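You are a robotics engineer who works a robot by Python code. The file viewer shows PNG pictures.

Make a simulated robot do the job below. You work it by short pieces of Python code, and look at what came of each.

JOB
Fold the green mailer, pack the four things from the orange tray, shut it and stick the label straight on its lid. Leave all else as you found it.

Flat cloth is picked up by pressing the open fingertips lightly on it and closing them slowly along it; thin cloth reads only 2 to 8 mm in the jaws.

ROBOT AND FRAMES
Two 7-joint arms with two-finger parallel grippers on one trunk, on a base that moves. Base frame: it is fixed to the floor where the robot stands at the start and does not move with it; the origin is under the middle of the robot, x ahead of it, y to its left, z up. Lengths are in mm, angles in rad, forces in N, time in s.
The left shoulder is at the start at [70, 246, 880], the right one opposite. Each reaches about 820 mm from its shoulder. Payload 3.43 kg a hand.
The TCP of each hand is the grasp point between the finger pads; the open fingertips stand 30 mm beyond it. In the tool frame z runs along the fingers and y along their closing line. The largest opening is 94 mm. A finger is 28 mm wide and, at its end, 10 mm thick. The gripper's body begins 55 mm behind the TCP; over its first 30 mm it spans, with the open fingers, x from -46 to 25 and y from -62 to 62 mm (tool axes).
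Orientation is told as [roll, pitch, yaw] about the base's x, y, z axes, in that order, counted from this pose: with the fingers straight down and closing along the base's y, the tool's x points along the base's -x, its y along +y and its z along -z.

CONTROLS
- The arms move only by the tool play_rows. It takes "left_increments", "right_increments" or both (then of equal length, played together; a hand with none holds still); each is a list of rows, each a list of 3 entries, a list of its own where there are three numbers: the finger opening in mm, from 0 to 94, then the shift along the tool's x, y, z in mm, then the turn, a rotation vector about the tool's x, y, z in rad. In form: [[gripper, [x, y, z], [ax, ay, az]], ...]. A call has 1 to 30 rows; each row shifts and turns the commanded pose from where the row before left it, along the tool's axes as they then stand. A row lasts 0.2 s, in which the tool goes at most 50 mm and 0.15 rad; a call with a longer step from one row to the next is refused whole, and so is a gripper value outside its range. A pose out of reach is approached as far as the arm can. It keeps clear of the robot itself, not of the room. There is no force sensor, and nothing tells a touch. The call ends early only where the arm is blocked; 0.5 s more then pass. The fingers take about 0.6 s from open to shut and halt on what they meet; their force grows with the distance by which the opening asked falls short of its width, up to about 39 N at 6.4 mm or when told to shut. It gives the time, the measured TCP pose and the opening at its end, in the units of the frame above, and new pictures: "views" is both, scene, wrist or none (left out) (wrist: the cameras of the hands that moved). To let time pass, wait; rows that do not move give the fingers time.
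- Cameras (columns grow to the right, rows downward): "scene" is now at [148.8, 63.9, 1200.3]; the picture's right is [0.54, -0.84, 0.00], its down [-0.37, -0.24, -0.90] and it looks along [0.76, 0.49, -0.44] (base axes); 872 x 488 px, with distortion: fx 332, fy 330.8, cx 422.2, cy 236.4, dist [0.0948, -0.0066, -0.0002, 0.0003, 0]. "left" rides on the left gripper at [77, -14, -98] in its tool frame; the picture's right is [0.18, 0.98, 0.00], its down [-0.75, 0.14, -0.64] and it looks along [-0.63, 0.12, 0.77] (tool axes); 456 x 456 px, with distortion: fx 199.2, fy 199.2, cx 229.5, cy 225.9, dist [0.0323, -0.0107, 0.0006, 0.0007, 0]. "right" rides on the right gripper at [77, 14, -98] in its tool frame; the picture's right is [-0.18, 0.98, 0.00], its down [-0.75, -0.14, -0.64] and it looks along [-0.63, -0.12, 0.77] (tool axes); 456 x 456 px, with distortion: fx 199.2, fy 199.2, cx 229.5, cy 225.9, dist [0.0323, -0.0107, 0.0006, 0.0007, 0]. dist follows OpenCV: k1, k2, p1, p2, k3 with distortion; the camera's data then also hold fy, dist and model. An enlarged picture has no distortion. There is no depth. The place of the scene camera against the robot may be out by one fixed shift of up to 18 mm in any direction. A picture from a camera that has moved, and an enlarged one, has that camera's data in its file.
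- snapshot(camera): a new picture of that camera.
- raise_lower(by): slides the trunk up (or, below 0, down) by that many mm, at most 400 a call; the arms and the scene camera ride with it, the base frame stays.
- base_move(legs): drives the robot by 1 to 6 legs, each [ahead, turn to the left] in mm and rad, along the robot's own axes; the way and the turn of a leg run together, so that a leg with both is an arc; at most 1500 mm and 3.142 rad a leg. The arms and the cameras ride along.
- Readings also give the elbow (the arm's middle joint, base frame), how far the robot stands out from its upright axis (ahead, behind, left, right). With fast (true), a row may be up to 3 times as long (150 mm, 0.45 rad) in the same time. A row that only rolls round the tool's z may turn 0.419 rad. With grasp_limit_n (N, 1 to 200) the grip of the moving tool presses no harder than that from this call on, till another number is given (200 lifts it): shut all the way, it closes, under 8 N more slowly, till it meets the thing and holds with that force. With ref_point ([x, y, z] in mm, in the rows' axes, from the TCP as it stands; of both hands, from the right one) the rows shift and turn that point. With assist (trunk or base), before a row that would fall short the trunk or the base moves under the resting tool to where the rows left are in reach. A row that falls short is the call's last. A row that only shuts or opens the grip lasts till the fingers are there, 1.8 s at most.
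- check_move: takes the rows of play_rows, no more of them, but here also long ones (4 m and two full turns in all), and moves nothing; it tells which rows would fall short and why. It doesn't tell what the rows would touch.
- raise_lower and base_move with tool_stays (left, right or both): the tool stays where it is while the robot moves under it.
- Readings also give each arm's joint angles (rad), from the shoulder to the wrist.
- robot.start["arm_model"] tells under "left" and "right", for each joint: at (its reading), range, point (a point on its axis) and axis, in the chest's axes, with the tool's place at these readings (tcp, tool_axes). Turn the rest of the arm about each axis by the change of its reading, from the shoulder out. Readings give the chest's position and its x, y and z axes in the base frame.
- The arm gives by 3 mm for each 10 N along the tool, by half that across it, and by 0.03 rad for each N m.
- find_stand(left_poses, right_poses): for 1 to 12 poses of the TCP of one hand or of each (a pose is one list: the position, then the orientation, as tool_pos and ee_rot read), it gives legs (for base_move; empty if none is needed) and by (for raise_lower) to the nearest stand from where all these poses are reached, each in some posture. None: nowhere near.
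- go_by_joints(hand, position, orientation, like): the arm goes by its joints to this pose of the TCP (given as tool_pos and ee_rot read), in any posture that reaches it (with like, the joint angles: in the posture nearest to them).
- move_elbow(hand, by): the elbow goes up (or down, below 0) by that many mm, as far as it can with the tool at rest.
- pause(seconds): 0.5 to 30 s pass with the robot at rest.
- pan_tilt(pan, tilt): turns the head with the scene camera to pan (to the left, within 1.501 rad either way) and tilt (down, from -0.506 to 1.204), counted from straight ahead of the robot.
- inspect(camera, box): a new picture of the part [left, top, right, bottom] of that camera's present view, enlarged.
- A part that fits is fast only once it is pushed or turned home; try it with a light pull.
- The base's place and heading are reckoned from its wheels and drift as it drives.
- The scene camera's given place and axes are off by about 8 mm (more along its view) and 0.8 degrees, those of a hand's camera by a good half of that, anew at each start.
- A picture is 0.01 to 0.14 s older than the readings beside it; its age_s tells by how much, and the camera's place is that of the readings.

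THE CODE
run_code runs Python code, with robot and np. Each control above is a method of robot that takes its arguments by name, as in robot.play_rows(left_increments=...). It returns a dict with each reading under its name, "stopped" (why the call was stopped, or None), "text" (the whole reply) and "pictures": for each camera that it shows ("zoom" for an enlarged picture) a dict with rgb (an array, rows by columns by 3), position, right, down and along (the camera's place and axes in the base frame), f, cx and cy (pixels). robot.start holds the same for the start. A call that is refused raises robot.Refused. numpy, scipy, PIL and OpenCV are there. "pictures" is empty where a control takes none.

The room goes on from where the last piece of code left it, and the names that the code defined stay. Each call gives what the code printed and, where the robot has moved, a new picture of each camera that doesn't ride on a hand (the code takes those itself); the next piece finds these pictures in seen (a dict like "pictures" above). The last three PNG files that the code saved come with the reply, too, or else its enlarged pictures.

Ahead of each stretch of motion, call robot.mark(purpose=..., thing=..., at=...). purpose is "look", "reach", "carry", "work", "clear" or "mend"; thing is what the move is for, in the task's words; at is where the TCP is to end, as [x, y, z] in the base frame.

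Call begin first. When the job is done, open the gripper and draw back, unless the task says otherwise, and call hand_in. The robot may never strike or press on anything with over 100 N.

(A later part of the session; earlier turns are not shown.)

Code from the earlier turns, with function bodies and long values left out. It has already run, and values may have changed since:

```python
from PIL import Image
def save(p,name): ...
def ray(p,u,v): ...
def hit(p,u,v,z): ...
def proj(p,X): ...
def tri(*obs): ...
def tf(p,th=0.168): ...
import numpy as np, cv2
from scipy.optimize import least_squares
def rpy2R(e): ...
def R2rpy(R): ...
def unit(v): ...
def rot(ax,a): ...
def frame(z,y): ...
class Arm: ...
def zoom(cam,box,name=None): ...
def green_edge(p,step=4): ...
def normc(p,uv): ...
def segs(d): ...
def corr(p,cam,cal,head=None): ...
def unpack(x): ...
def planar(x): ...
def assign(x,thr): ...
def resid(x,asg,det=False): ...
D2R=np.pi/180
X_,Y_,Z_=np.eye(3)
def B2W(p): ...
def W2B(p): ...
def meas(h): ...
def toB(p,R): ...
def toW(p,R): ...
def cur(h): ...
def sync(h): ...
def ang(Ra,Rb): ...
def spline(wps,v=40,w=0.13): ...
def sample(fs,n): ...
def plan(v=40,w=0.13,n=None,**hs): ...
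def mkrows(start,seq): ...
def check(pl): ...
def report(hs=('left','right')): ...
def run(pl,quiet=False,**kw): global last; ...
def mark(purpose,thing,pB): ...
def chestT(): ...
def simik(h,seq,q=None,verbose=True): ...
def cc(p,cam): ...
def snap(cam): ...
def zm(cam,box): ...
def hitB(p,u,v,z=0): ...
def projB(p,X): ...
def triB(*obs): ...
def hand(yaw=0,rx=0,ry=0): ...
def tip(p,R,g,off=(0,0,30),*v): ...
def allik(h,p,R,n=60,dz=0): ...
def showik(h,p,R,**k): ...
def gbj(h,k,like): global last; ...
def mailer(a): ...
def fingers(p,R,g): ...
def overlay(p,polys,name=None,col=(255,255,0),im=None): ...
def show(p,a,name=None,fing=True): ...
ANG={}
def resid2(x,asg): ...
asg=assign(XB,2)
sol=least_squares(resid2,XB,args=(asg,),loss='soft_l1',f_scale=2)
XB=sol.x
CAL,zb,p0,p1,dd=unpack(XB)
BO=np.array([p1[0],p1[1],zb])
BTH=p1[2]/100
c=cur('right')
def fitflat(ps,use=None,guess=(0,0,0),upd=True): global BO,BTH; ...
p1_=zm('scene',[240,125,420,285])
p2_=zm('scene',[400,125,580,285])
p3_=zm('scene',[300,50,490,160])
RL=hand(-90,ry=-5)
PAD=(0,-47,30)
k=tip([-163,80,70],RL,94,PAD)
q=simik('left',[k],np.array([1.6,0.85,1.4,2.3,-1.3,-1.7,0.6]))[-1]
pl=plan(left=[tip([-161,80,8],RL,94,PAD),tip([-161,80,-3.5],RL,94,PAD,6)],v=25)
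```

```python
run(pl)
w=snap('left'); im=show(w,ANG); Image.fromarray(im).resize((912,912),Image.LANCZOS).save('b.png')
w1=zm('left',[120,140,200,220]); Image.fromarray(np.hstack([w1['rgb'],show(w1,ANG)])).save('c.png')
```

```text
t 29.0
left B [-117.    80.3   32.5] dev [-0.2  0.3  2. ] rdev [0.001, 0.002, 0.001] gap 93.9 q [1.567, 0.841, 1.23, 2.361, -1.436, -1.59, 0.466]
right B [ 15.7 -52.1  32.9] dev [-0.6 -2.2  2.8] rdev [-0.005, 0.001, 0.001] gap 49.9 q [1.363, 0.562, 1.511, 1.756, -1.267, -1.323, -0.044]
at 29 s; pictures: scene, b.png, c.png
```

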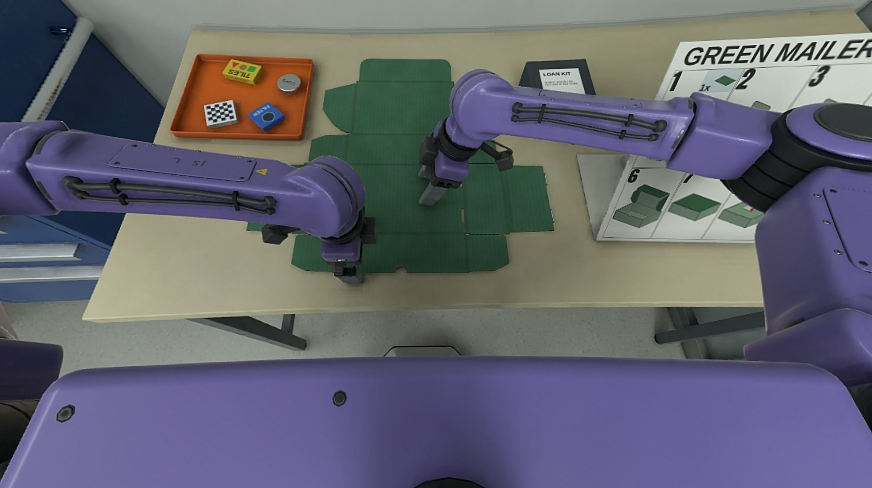

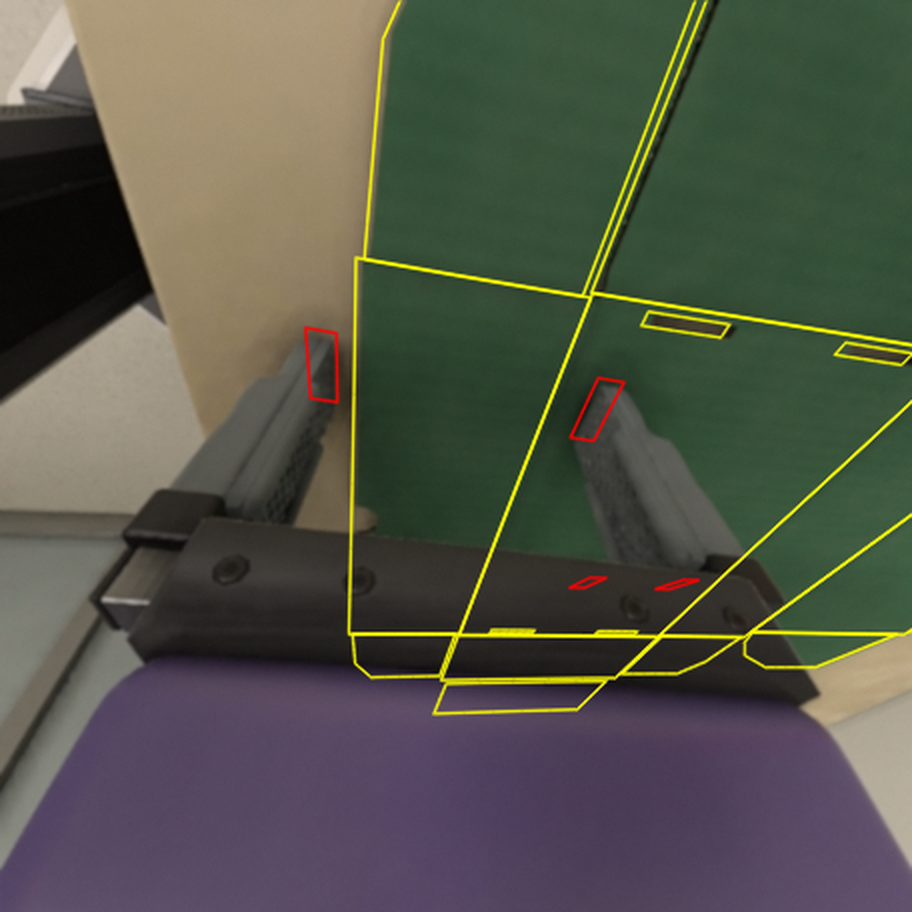

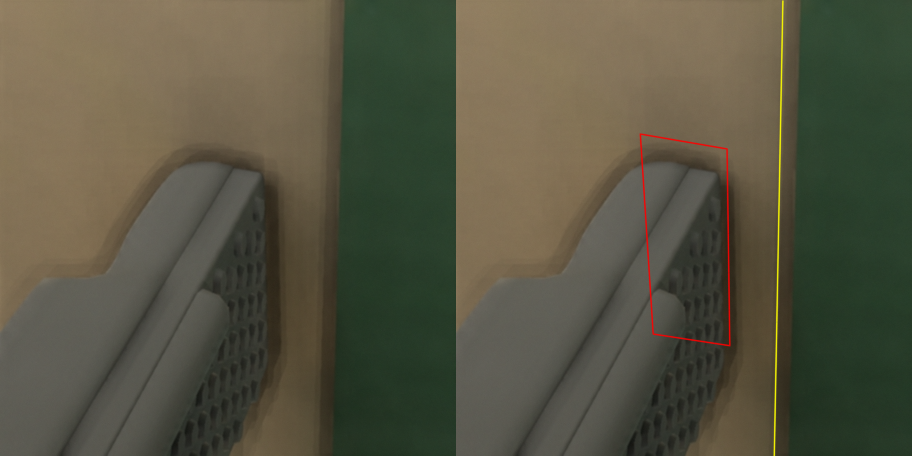

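```python
dsh=rot(Z_,BTH)@np.array([2.3,0,0.5]); BO=BO+dsh; CAL['shift']=CAL['shift']+rot(Z_,-0.143)@dsh
cR=cur('right')
mark('work','front wall of the green mailer',tip([-79-60,80,42],RL,94,PAD)[0])
pl=plan(left=[tip([-151,80,-3.2],RL,94,PAD)],right=[(cR[0]+[0,-1.5,-2.2],cR[1],50)],v=4); run(pl)
def arcF(t,r,y=80): return np.array([-79-r*np.cos(t*D2R),y,-1.8+r*np.sin(t*D2R)])
pl={'left':[tip(arcF(t,72),RL,94,PAD) for t in (2,5,9,14,19,24,30,35)]}; run(pl)
w=snap('left'); im=show(w,{'F':35}); Image.fromarray(im).resize((912,912),Image.LANCZOS).save('b.png')
```

```text
t 30.4
left B [-109.2   80.7   32.2] dev [-2.4  0.7  1.4] rdev [0.002, 0.006, -0.001] gap 94.0 q [1.573, 0.833, 1.234, 2.327, -1.419, -1.581, 0.429]
right B [ 14.6 -51.2  33.1] dev [0.5 0.3 5.7] rdev [-0.004, -0.003, -0.002] gap 50.0 q [1.363, 0.564, 1.511, 1.754, -1.269, -1.318, -0.044]
t 33.2
left B [-93.   80.6  73. ] dev [ 0.8  0.6 -0.5] rdev [-0.0, 0.001, 0.0] gap 94.0 q [1.676, 0.843, 1.293, 2.318, -1.251, -1.639, 0.405]
right B [ 14.7 -51.2  33.1] dev [0.6 0.3 5.7] rdev [-0.003, -0.003, -0.003] gap 50.0 q [1.367, 0.565, 1.513, 1.759, -1.265, -1.319, -0.042]
at 33 s; pictures: scene, b.png
```

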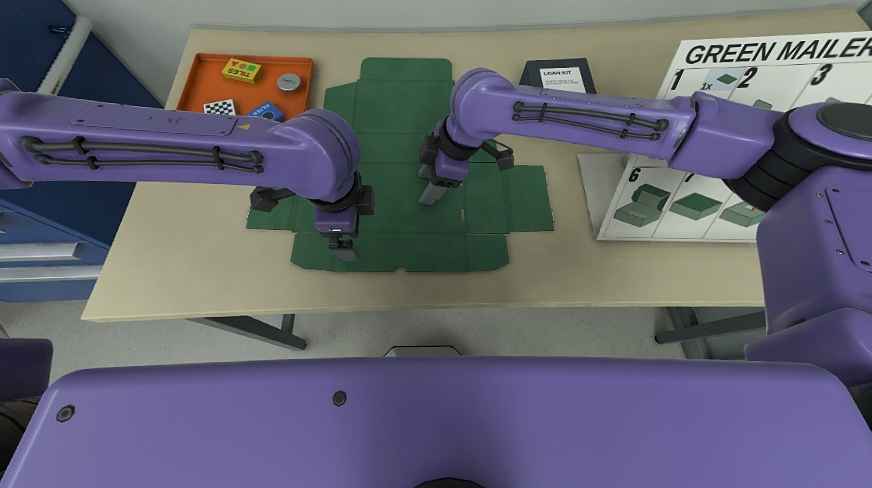

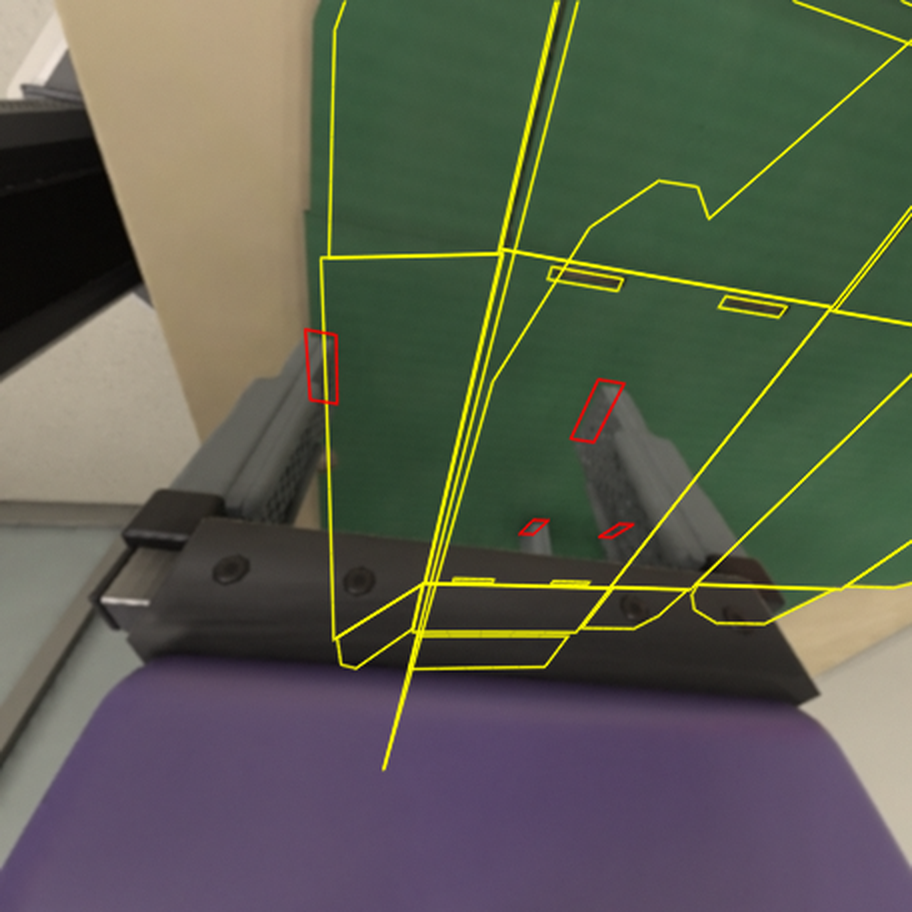

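```python
p2_=zm('scene',[400,125,580,285]); p3_=zm('scene',[300,50,490,160]); p1_=zm('scene',[240,125,420,285])
fitflat([p1_,p2_,p3_],use=lambda m:m[:,0]>-80)
p=zm('scene',[400,210,530,283]); show(p,{},'a.png')
w=zm('left',[90,20,290,220]); Image.fromarray(np.hstack([w['rgb'],show(w,{})])).save('b.png')
w=zm('right',[330,60,456,260]); Image.fromarray(np.hstack([w['rgb'],show(w,{})])).save('c.png')
```

```text
fit [ 0.85  1.44 -0.75] 277 0.22
at 33 s; pictures: a.png, b.png, c.png
```

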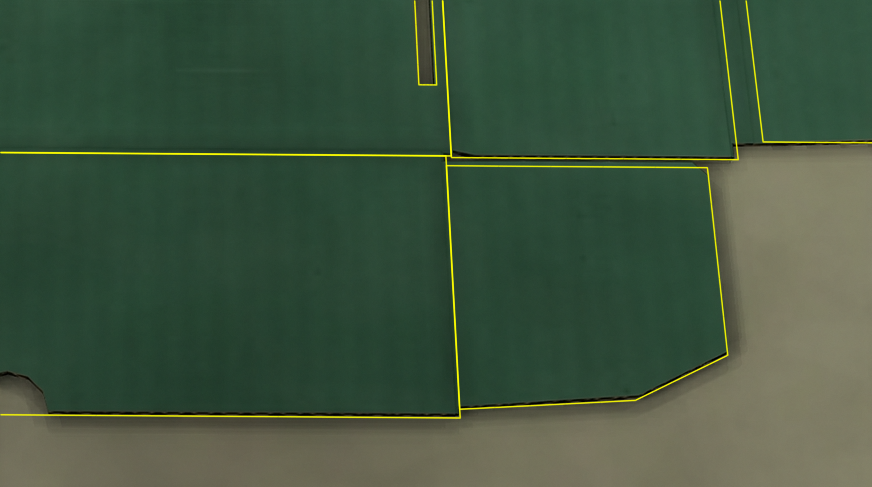

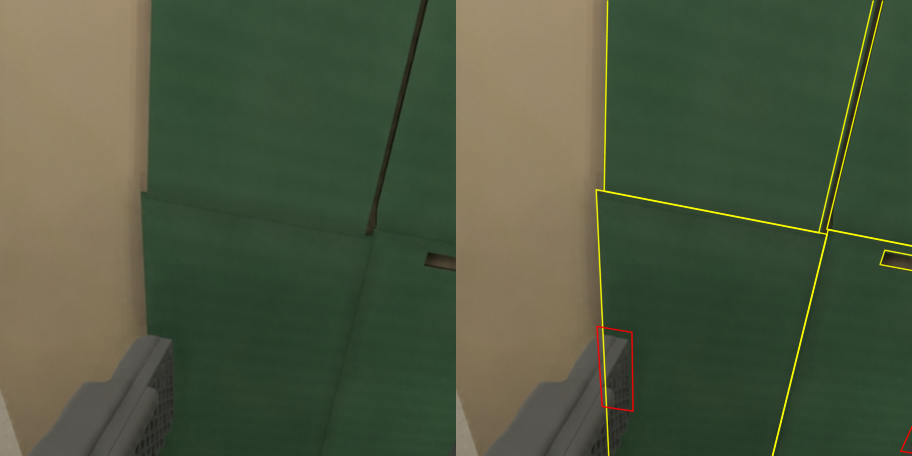

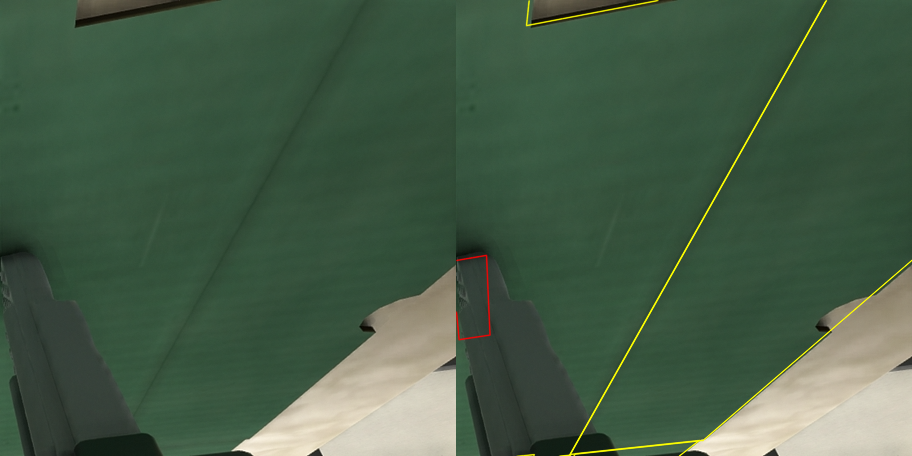

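```python
RL=hand(-90,ry=-3.5)
mark('mend','front wall of the green mailer',tip([-150,42,5],RL,94,PAD)[0])
pl=plan(left=[tip([-160,55,16],RL,94,PAD),tip([-160,42,-3.2],RL,94,PAD,10),tip([-150,42,-3.4],RL,94,PAD,5)],v=25); run(pl)
def side(name=None):
    w=zm('left',[120,130,220,230]); return w
s0=side()
pl={'left':[tip(arcF(t,71,42),RL,94,PAD) for t in (1,3,6)]}; run(pl)
s1=side(); Image.fromarray(np.hstack([s0['rgb'],s1['rgb']])).save('a.png')
w=zm('right',[330,60,456,260]); Image.fromarray(np.hstack([w['rgb'],show(w,{'F':6})])).save('c.png')
```

```text
t 34.9
left B [-109.    41.8   29.1] dev [-4.  -0.2 -0.3] rdev [0.003, 0.011, -0.004] gap 94.0 q [1.571, 0.684, 1.253, 2.236, -1.353, -1.578, 0.466]
right B [ 14.3 -52.7  33.2] dev [0.7 0.1 5.8] rdev [-0.004, -0.005, -0.003] gap 49.5 q [1.363, 0.565, 1.513, 1.754, -1.269, -1.318, -0.047]
t 36.0
left B [-106.    41.1   37.2] dev [-1.5 -0.9 -1.3] rdev [0.003, 0.007, -0.006] gap 94.0 q [1.573, 0.689, 1.271, 2.243, -1.337, -1.6, 0.471]
right B [ 14.6 -52.8  33.1] dev [1.  0.  5.7] rdev [-0.004, -0.005, -0.003] gap 49.5 q [1.363, 0.565, 1.511, 1.754, -1.271, -1.316, -0.047]
at 36 s; pictures: scene, a.png, c.png
```

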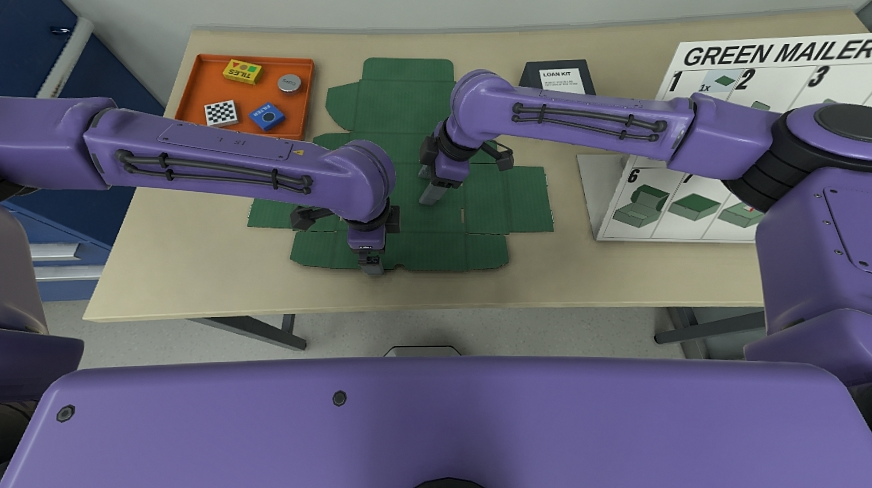

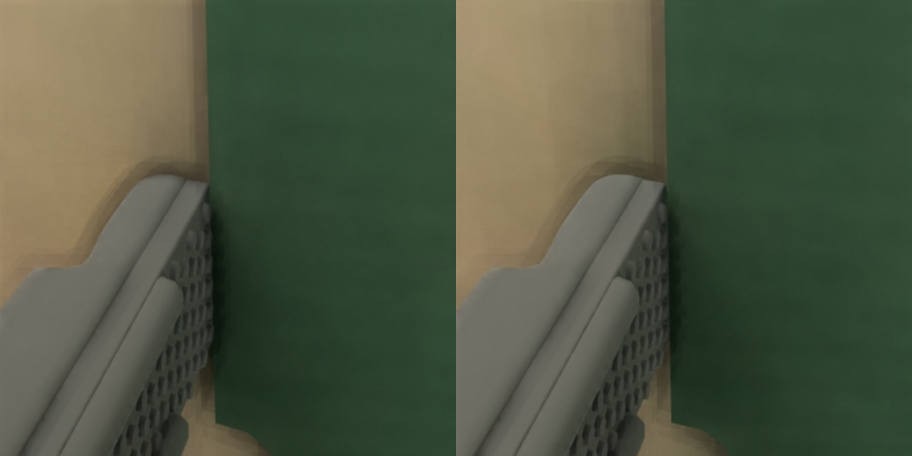

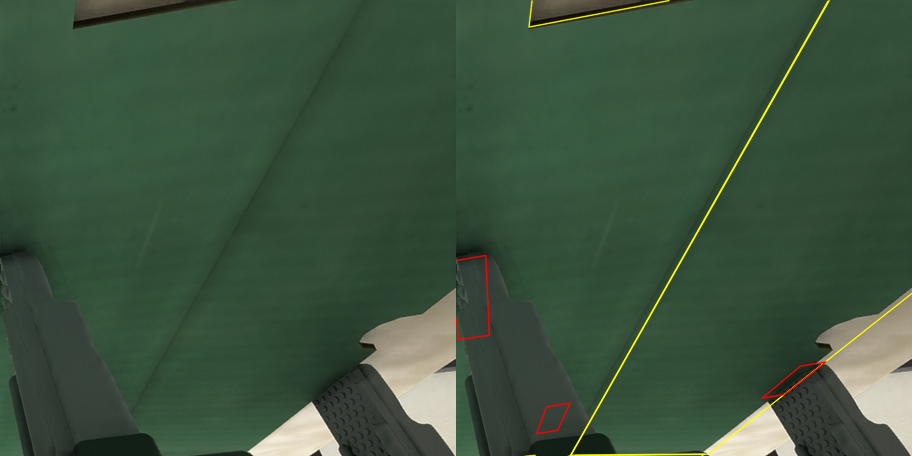

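```python
def refit(use=lambda m:m[:,0]>-80,boxes=([400,125,580,285],[300,50,490,160],[240,125,420,285])):
    fitflat([zm('scene',b) for b in boxes],use=use)
refit(); report()
p,R=toB(*meas('left')); print('pad',p+R@PAD)
mark('work','front wall of the green mailer',tip(arcF(35,72,42),RL,94,PAD)[0])
y0=(cur('left')[0])[1]
RL=cur('left')[1]
pl={'left':[tip(arcF(t,r,y0),RL,94,PAD) for t,r in ((9,72),(14,71.5),(20,71),(27,71),(35,71))]}; run(pl)
s1=side(); w=zm('right',[300,100,456,300]); Image.fromarray(np.hstack([s1['rgb'],show(w,{'F':35})])).save('c.png')
```

```text
fit [ 2.   -0.47 -1.05] 365 0.2
left B [-108.5   40.4   37.2] dev [-1.5 -0.9 -1.3] rdev [0.003, 0.007, -0.006] gap 94.0 q [1.573, 0.689, 1.271, 2.243, -1.337, -1.6, 0.471]
right B [ 13.1 -52.2  33.1] dev [1.  0.  5.7] rdev [-0.004, -0.005, -0.003] gap 49.5 q [1.363, 0.565, 1.511, 1.754, -1.271, -1.316, -0.047]
pad [-153.78   40.34    4.67]
t 37.8
left B [-94.5  42.6  71.4] dev [-2.4  0.8 -0.4] rdev [0.002, 0.01, -0.01] gap 94.0 q [1.674, 0.696, 1.318, 2.227, -1.178, -1.648, 0.433]
right B [ 12.7 -51.7  33.1] dev [0.6 0.5 5.7] rdev [-0.006, -0.003, 0.001] gap 49.3 q [1.375, 0.567, 1.517, 1.759, -1.255, -1.33, -0.04]
at 38 s; pictures: scene, c.png
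```

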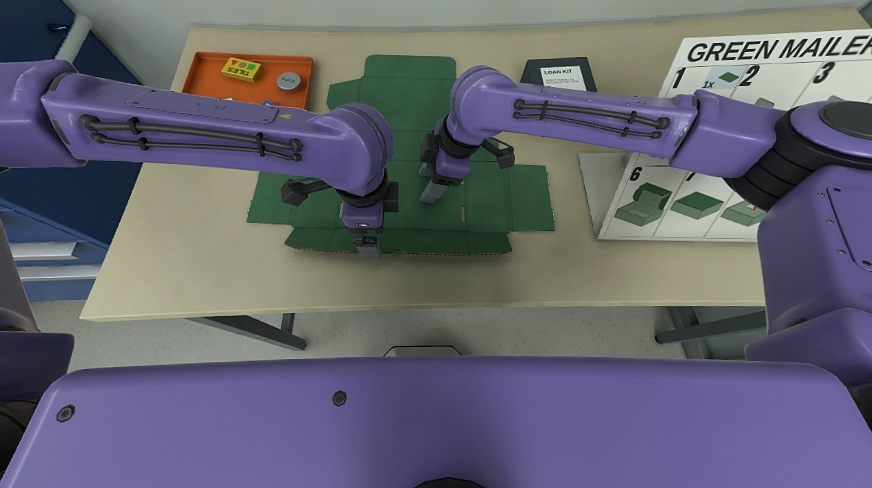

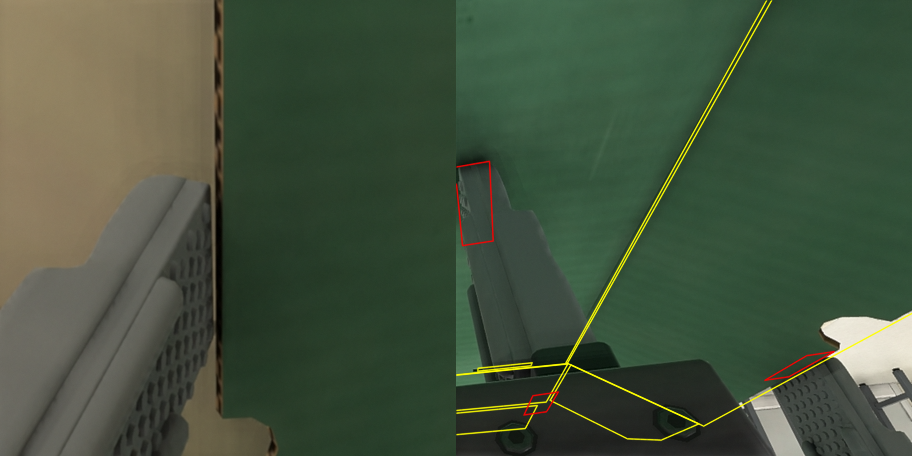

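```python
refit(); y0=cur('left')[0][1]; RL=hand(-90,ry=-3.5)
mark('work','front wall of the green mailer',tip(arcF(110,58,y0),RL,94,PAD)[0])
pl={'left':[tip(arcF(t,r,y0),RL,94,PAD) for t,r in ((43,71),(51,69.5),(59,66),(68,61),(79,57),(90,55),(101,55),(110,56))]}; run(pl)
w0=zm('left',[80,0,330,250])
pl={'left':[tip(arcF(t,r,y0),RL,94,PAD) for t,r in ((98,55),(84,54),(70,56),(60,59))]}; run(pl)
w1=zm('left',[80,0,330,250]); Image.fromarray(np.hstack([show(w0,{'F':112}),show(w1,{'F':90})])).save('c.png')
```

```text
Traceback (most recent call last):
  File "code31", line 2, in <module>
    refit(); y0=cur('left')[0][1]; RL=hand(-90,ry=-3.5)
    ~~~~~^^
  File "code30", line 3, in refit
    fitflat([zm('scene',b) for b in boxes],use=use)
    ~~~~~~~^^^^^^^^^^^^^^^^^^^^^^^^^^^^^^^^^^^^^^^^
  File "code24", line 6, in fitflat
    U0=np.concatenate([[hitB(p,*uv)[:2] for uv in green_edge(p,3)] for p in ps])
ValueError: all the input arrays must have same number of dimensions, but the array at index 0 has 2 dimension(s) and the array at index 2 has 1 dimension(s)
at 38 s; pictures: 090_zoom.png, 091_zoom.png, 092_zoom.png
```

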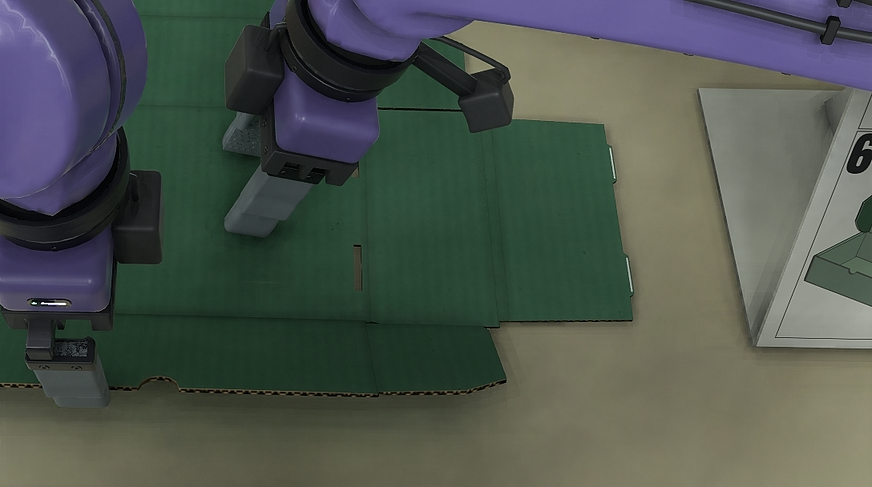

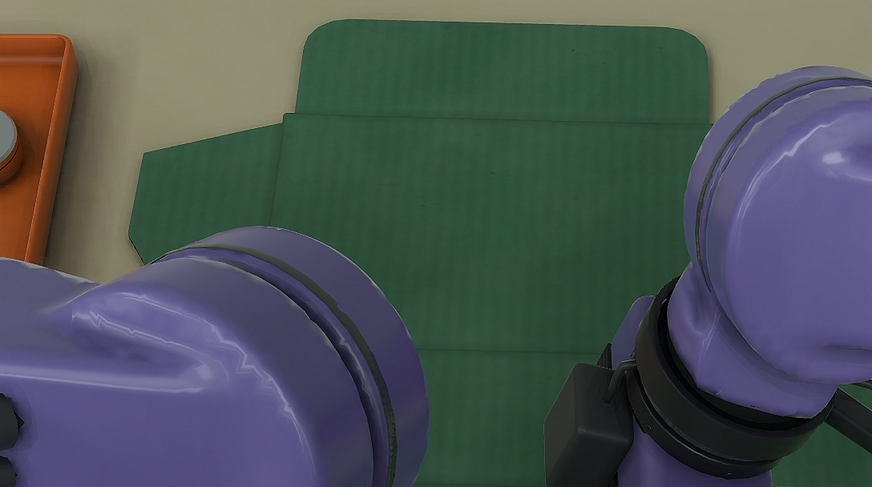

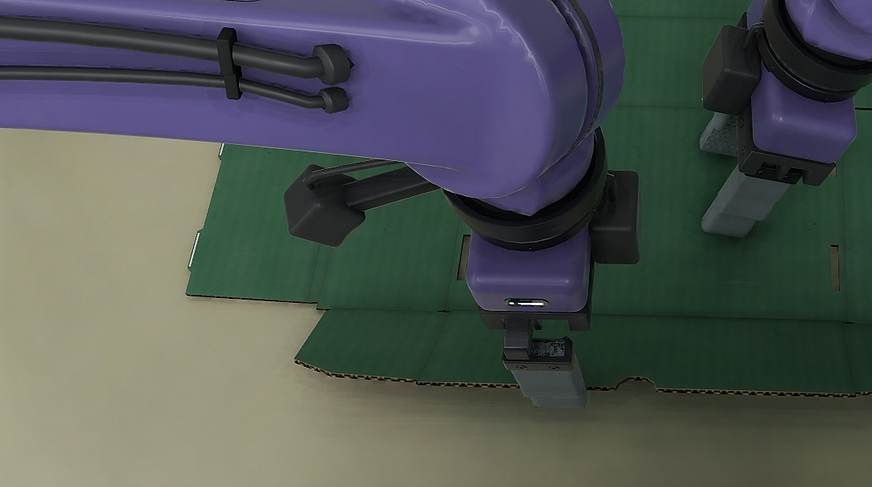

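```python
def refit(use=lambda m:m[:,0]>-80,boxes=([400,125,580,285],[300,50,490,160],[240,125,420,285])):
    ps=[zm('scene',b) for b in boxes]; fitflat([p for p in ps if len(green_edge(p,3))],use=use)
refit(); y0=cur('left')[0][1]; RL=hand(-90,ry=-3.5)
mark('work','front wall of the green mailer',tip(arcF(110,58,y0),RL,94,PAD)[0])
pl={'left':[tip(arcF(t,r,y0),RL,94,PAD) for t,r in ((43,71),(51,69.5),(59,66),(68,61),(79,57),(90,55),(101,55),(110,56))]}; run(pl)
w0=zm('left',[80,0,330,250])
pl={'left':[tip(arcF(t,r,y0),RL,94,PAD) for t,r in ((98,55),(84,54),(70,56),(60,59))]}; run(pl)
w1=zm('left',[80,0,330,250]); Image.fromarray(np.hstack([show(w0,{'F':112}),show(w1,{'F':90})])).save('c.png')
```

```text
fit [ 0.22 -0.2  -1.32] 267 0.4
t 39.9
left B [-16.3  40.4  84.6] dev [-1.5 -0.4  0.9] rdev [-0.002, 0.01, -0.002] gap 94.0 q [1.679, 0.63, 1.358, 1.955, -1.093, -1.658, 0.209]
right B [ 12.8 -51.7  33.1] dev [0.2 0.1 5.7] rdev [-0.003, -0.003, -0.0] gap 49.2 q [1.377, 0.567, 1.518, 1.761, -1.251, -1.332, -0.04]
t 41.2
left B [-62.7  38.5  81.9] dev [ 0.7 -2.3 -0.2] rdev [-0.0, 0.003, 0.002] gap 94.0 q [1.688, 0.674, 1.339, 2.126, -1.141, -1.649, 0.339]
right B [ 12.9 -51.7  33.1] dev [0.3 0.1 5.7] rdev [-0.003, -0.002, 0.0] gap 49.2 q [1.374, 0.567, 1.517, 1.759, -1.257, -1.328, -0.042]
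at 41 s; pictures: scene, c.png
```

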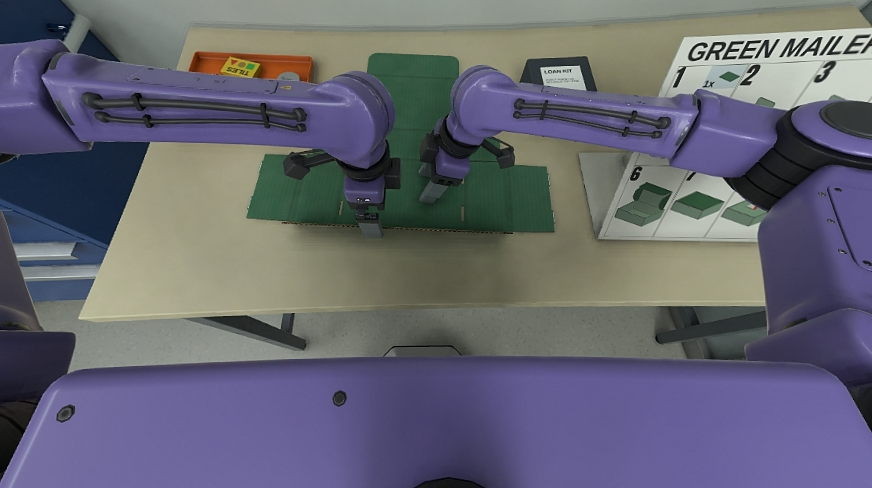

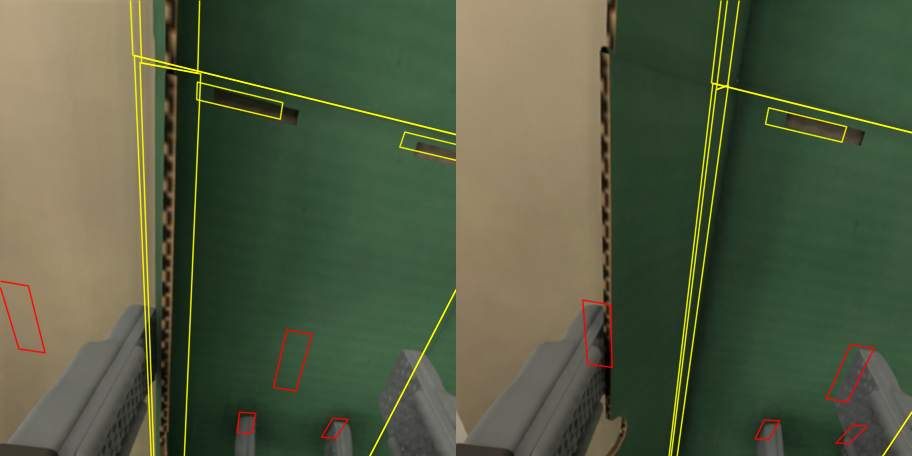

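```python
refit(); report()
y0=cur('left')[0][1]; RL=hand(-90,ry=-3.5)
mark('clear','front wall of the green mailer',tip([-146,y0,30],RL,94,PAD)[0])
pl=plan(left=[tip([-146,y0,30],RL,94,PAD)],v=14); run(pl)
w1=zm('left',[80,0,330,250]); 
def fitang(key,obs,a0=None,rng_=(0,180)):
    pass
p=zm('scene',[400,190,560,280])
Image.fromarray(np.hstack([w1['rgb'],show(w1,{'F':50})])).save('c.png'); show(p,{'F':50},'a.png');
```

```text
fit [ 5.21 -0.79 -1.96] 198 0.28
left B [-68.7  38.   81.9] dev [ 0.7 -2.3 -0.2] rdev [-0.0, 0.003, 0.002] gap 94.0 q [1.688, 0.674, 1.339, 2.126, -1.141, -1.649, 0.339]
right B [  8.7 -50.8  33.1] dev [0.3 0.1 5.7] rdev [-0.003, -0.002, 0.0] gap 49.2 q [1.374, 0.567, 1.517, 1.759, -1.257, -1.328, -0.042]
t 42.3
left B [-101.2   38.9   62.2] dev [-0.3 -1.3 -0.6] rdev [0.002, -0.001, 0.003] gap 94.0 q [1.646, 0.698, 1.306, 2.229, -1.236, -1.625, 0.401]
right B [  8.7 -50.8  33.1] dev [0.3 0.1 5.7] rdev [-0.003, -0.002, 0.0] gap 49.2 q [1.37, 0.567, 1.515, 1.759, -1.26, -1.325, -0.044]
at 42 s; pictures: scene, c.png, a.png
```

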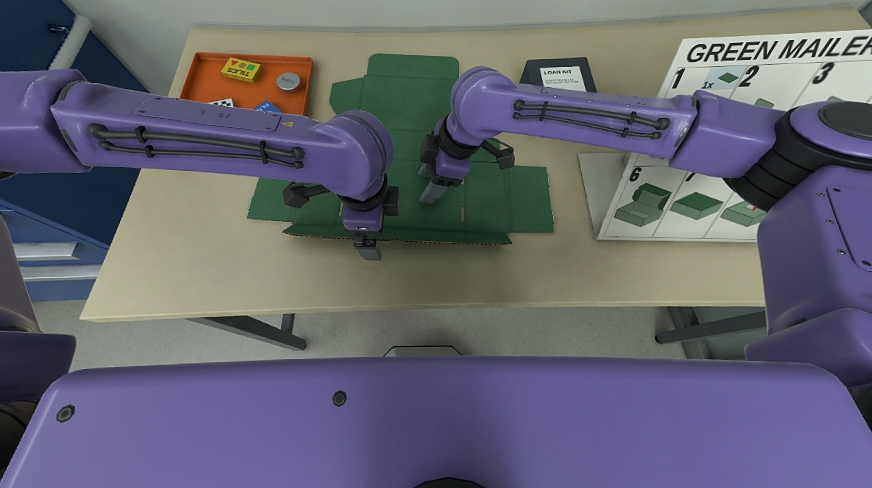

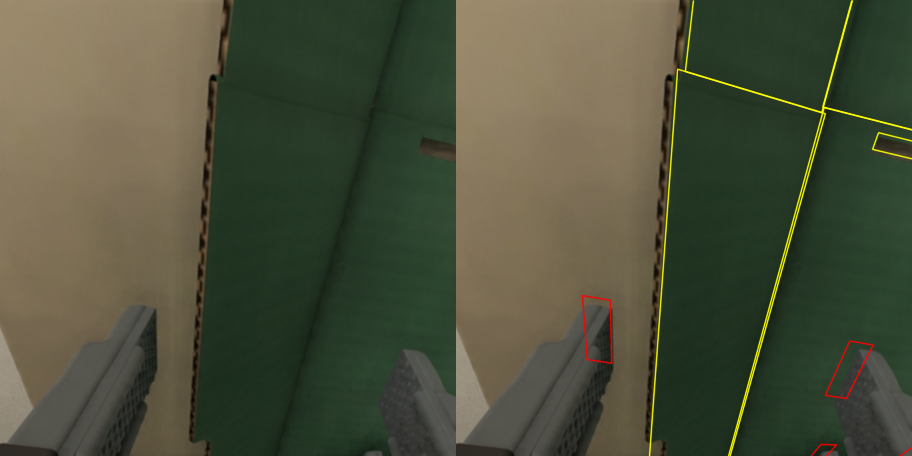

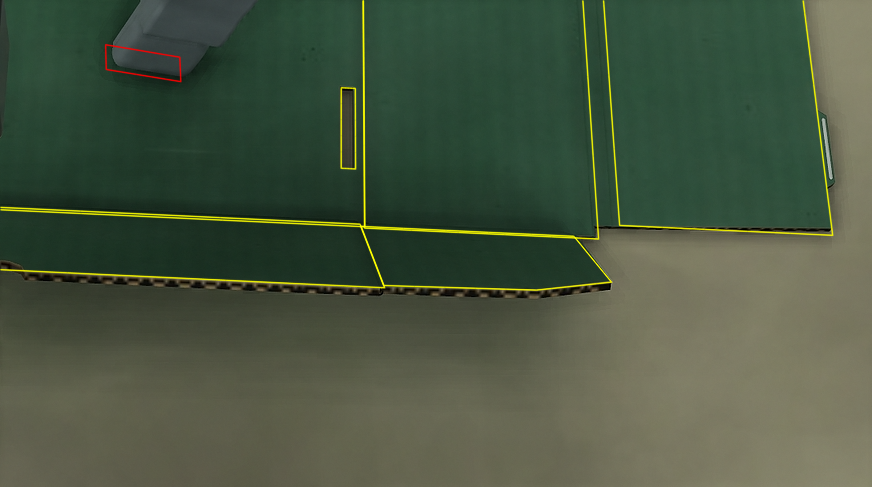

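```python
RH=hand(90,rx=20)
def holdR(x,y,z,g=50,v=None): return tip([x,y,z],RH,g,(0,0,30),*([v] if v else []))
mark('reach','floor of the green mailer',holdR(42,-42,0)[0])
pl=plan(right=[holdR(12,-41,11,50,10),holdR(42,-42,11,50,20),holdR(42,-42,-1.5,50,8)],left=[tip([-134,38,44],RL,94,PAD)]); check(pl); run(pl)
refit(boxes=([400,125,580,285],[300,50,490,160],[240,145,420,240]))
mark('work','front wall of the green mailer',tip(arcF(146,62,38),RL,94,PAD)[0])
pts=[[-130,38,48],[-118,38,57],[-100,38,65]]+[arcF(t,r,38) for t,r in ((89,69),(103,67),(117,65.5),(129,64),(139,63),(146,62),(146,62))]
pl={'left':[tip(p,RL,94,PAD) for p in pts]}; check(pl); run(pl)
w0=zm('left',[80,60,330,310]); im0=show(w0,{'F':146})
Image.fromarray(im0).save('c.png')
```

```text
right 5 every row is in reach
left 5 every row is in reach
t 43.9
left B [-87.7  37.9  77. ] dev [ 1.2 -0.1  0.2] rdev [0.001, 0.0, 0.001] gap 94.0 q [1.677, 0.686, 1.323, 2.19, -1.178, -1.639, 0.372]
right B [ 42.  -52.5  32.9] dev [-0.  -0.3  6.2] rdev [0.003, -0.001, 0.001] gap 49.8 q [1.375, 0.532, 1.524, 1.642, -1.237, -1.312, -0.063]
fit [-0.23  0.15  0.04] 306 0.3
left 10 every row is in reach
t 46.6
left B [17.8 38.7 70. ] dev [0.4 0.7 4.3] rdev [-0.001, 0.015, -0.0] gap 94.0 q [1.618, 0.559, 1.377, 1.777, -1.11, -1.651, 0.087]
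right B [ 42.1 -52.7  32.9] dev [-0.1 -0.2  6.2] rdev [0.003, -0.003, 0.001] gap 49.8 q [1.381, 0.532, 1.525, 1.642, -1.232, -1.318, -0.061]
at 47 s; pictures: scene, c.png
```

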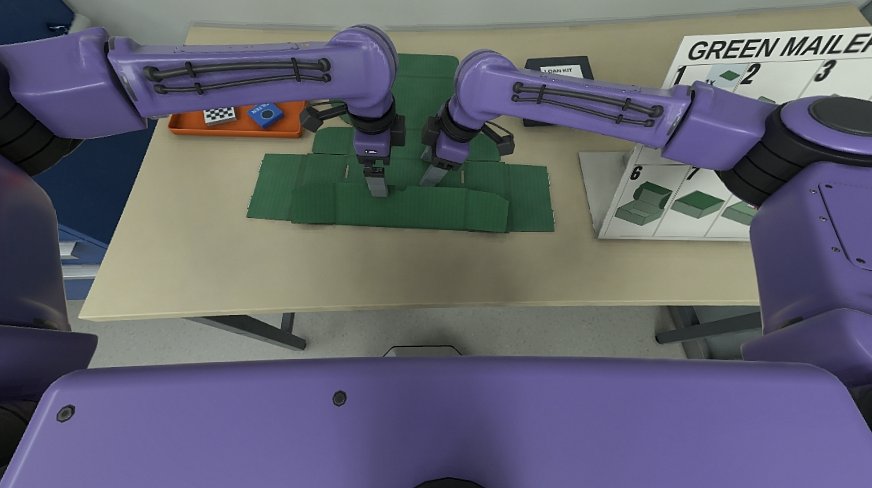

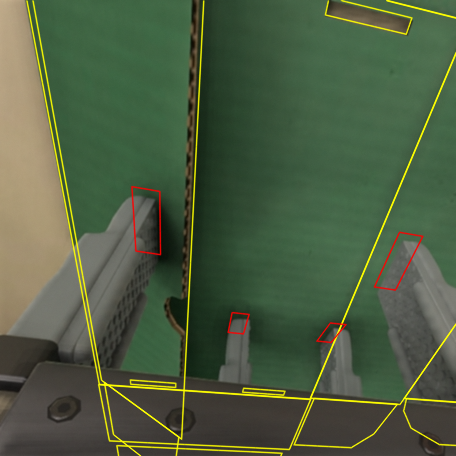

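```python
p=zm('scene',[400,150,560,250]); show(p,{'F':143},'b.png')
mark('clear','front wall of the green mailer',tip([-120,38,52],RL,94,PAD)[0])
pts=[arcF(t,r,38) for t,r in ((135,64),(120,66),(103,67),(85,67),(68,67),(54,68))]
run({'left':[tip(p,RL,94,PAD) for p in pts]})
w1=zm('left',[80,0,330,250]); p=zm('scene',[400,170,560,270])
Image.fromarray(np.hstack([w1['rgb'],show(w1,{'F':80})])).save('c.png'); show(p,{'F':80},'a.png');
```

```text
t 48.5
left B [-74.9  37.6  87. ] dev [-1.  -0.4  0.9] rdev [0.002, -0.004, 0.004] gap 94.0 q [1.702, 0.681, 1.342, 2.152, -1.129, -1.656, 0.34]
right B [ 42.2 -52.7  32.8] dev [-0.  -0.3  6.1] rdev [0.003, -0.001, 0.001] gap 49.8 q [1.381, 0.534, 1.525, 1.646, -1.23, -1.318, -0.058]
at 48 s; pictures: scene, b.png, c.png, a.png
```

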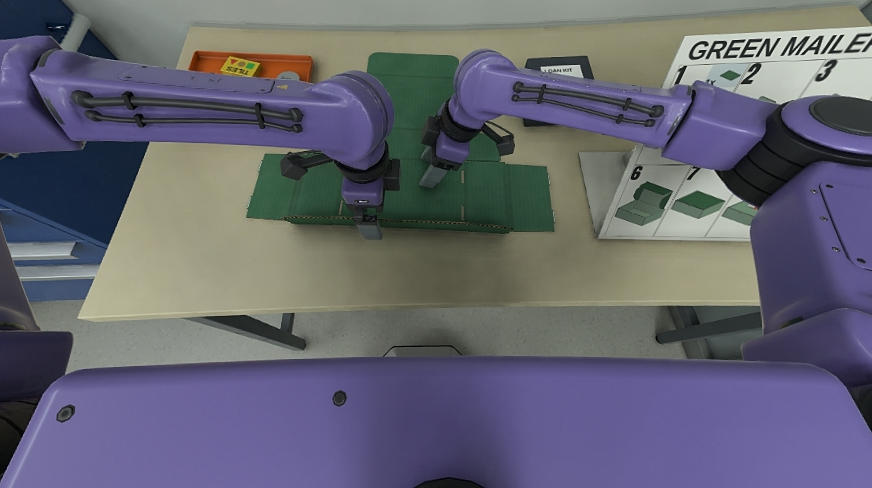

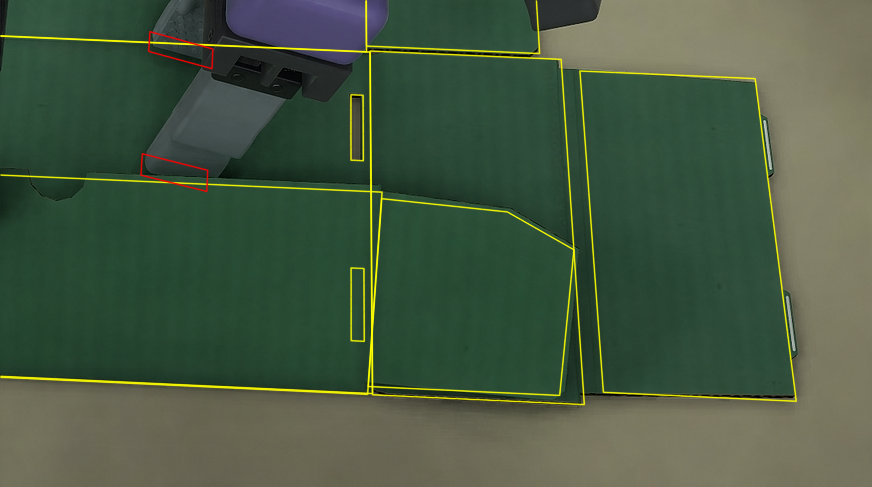

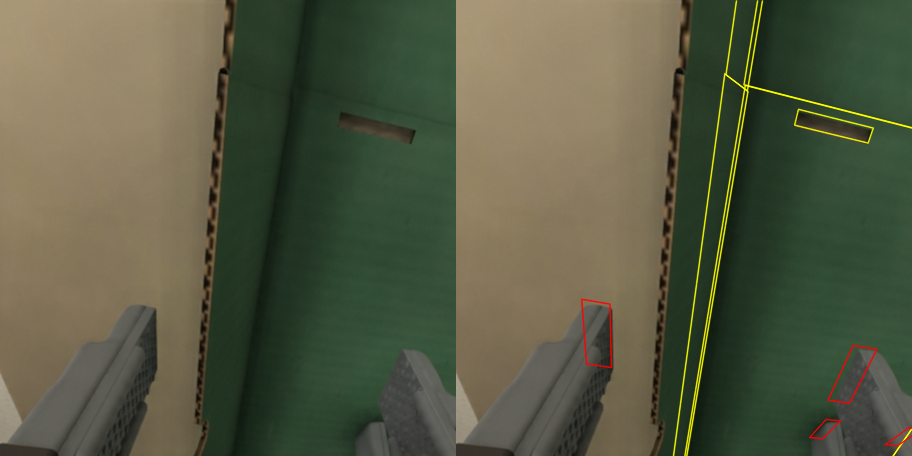

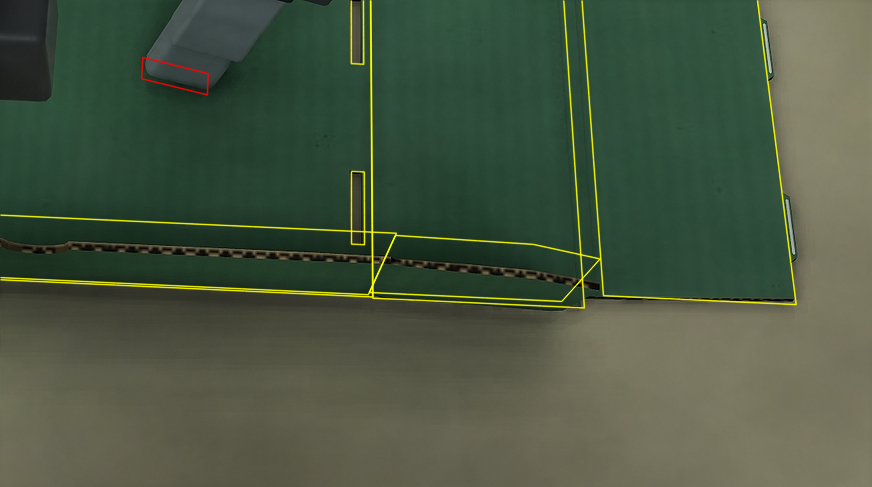

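```python
mark('work','front wall of the green mailer',tip([-12,38,2],RL,94,PAD)[0])
pts=[[-106,38,61]]+[arcF(t,r,38) for t,r in ((84,69),(100,68),(116,67),(131,66.5),(145,66),(157,66),(166,66),(173,66),(177.5,66),(177.5,66))]
pl={'left':[tip(p,RL,94,PAD) for p in pts]}; check(pl); run(pl)
w0=zm('left',[80,60,330,310]); im0=show(w0,{'F':174})
mark('clear','front wall of the green mailer',tip([-108,38,62],RL,94,PAD)[0])
pts=[arcF(t,r,38) for t,r in ((168,66.5),(154,67),(138,67),(120,67),(101,67),(83,67),(67,69))]
run({'left':[tip(p,RL,94,PAD) for p in pts]})
w1=zm('left',[80,0,330,250]); p=zm('scene',[400,170,560,270])
Image.fromarray(np.hstack([im0,show(w1,{'F':88})])).save('c.png'); show(p,{'F':88},'a.png');
```

```text
left 11 every row is in reach
t 50.9
left B [29.  36.5 48.2] dev [-3.  -1.5 14.3] rdev [0.0, 0.045, -0.006] gap 94.0 q [1.539, 0.511, 1.396, 1.662, -1.131, -1.649, 0.021]
right B [ 40.1 -51.9  32.2] dev [-2.1  0.5  5.5] rdev [0.003, -0.003, 0.003] gap 49.8 q [1.37, 0.531, 1.522, 1.635, -1.241, -1.307, -0.068]
t 53.3
left B [-61.7  36.7  94.3] dev [-0.9 -1.3 -0.3] rdev [0.002, -0.002, 0.003] gap 94.0 q [1.689, 0.667, 1.361, 2.1, -1.114, -1.672, 0.309]
right B [ 41.4 -52.2  32.6] dev [-0.8  0.2  5.9] rdev [0.003, -0.0, -0.0] gap 49.5 q [1.372, 0.532, 1.52, 1.642, -1.241, -1.309, -0.061]
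at 53 s; pictures: scene, c.png, a.png
```

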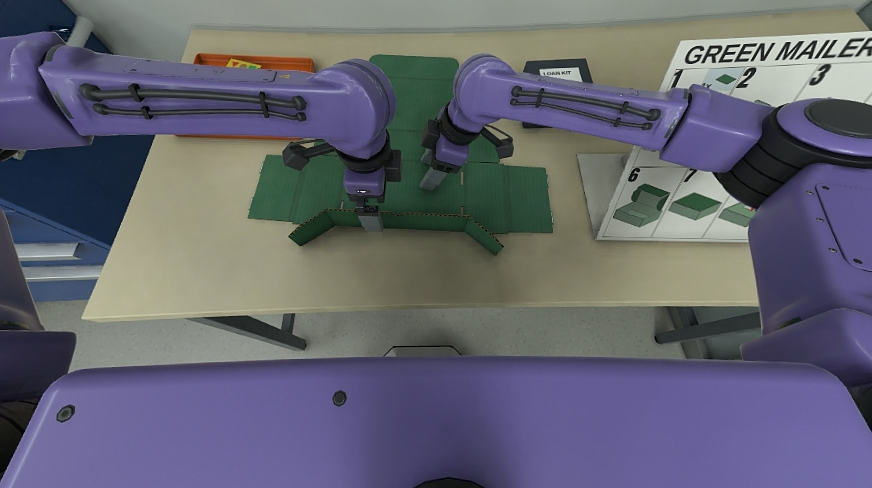

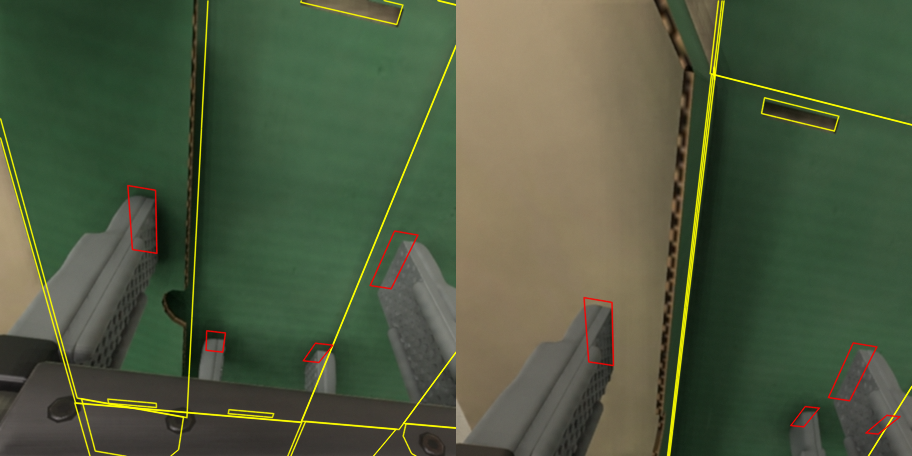

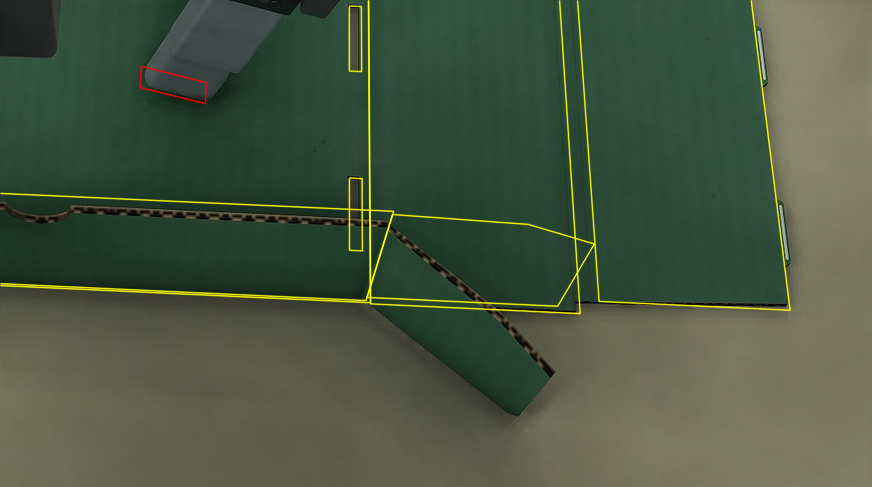

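```python
ANG={'F':84,'eFL':-40,'eFR':-40}
refit(boxes=([400,125,580,240],[300,50,490,160],[240,145,420,225]))
RE=hand(0,rx=-3.5); PADo=(0,47,30)
mark('reach','back left ear of the green mailer',tip([108,198,-3],RE,94,PADo)[0])
c=cur('left')
pl=plan(left=[(c[0]+[0,15,45],hand(-85,ry=-3),94),tip([40,190,90],hand(-25,rx=-2),94,PADo),tip([106,198,45],RE,94,PADo)],v=45); check(pl); simik('left',pl['left']); run(pl)
w=snap('left'); Image.fromarray(show(w,ANG)).resize((912,912),Image.LANCZOS).save('b.png')
p=zm('scene',[260,100,400,200]); show(p,ANG,'a.png');
```

```text
fit [ 0.56  0.24 -0.02] 278 0.42
left 13 every row is in reach
left maxerr 0.000 maxstep 0.16 q [ 1.72  0.63  1.22  1.41 -0.91 -1.54  1.12] elbowB [-166.  346.  342.]
t 56.5
left B [104.6 155.1  79.4] dev [-1.4  2.2  1.6] rdev [-0.002, 0.002, -0.001] gap 94.0 q [1.707, 0.644, 1.236, 1.421, -0.913, -1.55, 1.122]
right B [ 40.9 -52.4  32.6] dev [-0.8  0.2  5.9] rdev [0.003, -0.001, -0.001] gap 49.5 q [1.37, 0.532, 1.52, 1.641, -1.243, -1.306, -0.063]
at 57 s; pictures: scene, b.png, a.png
```

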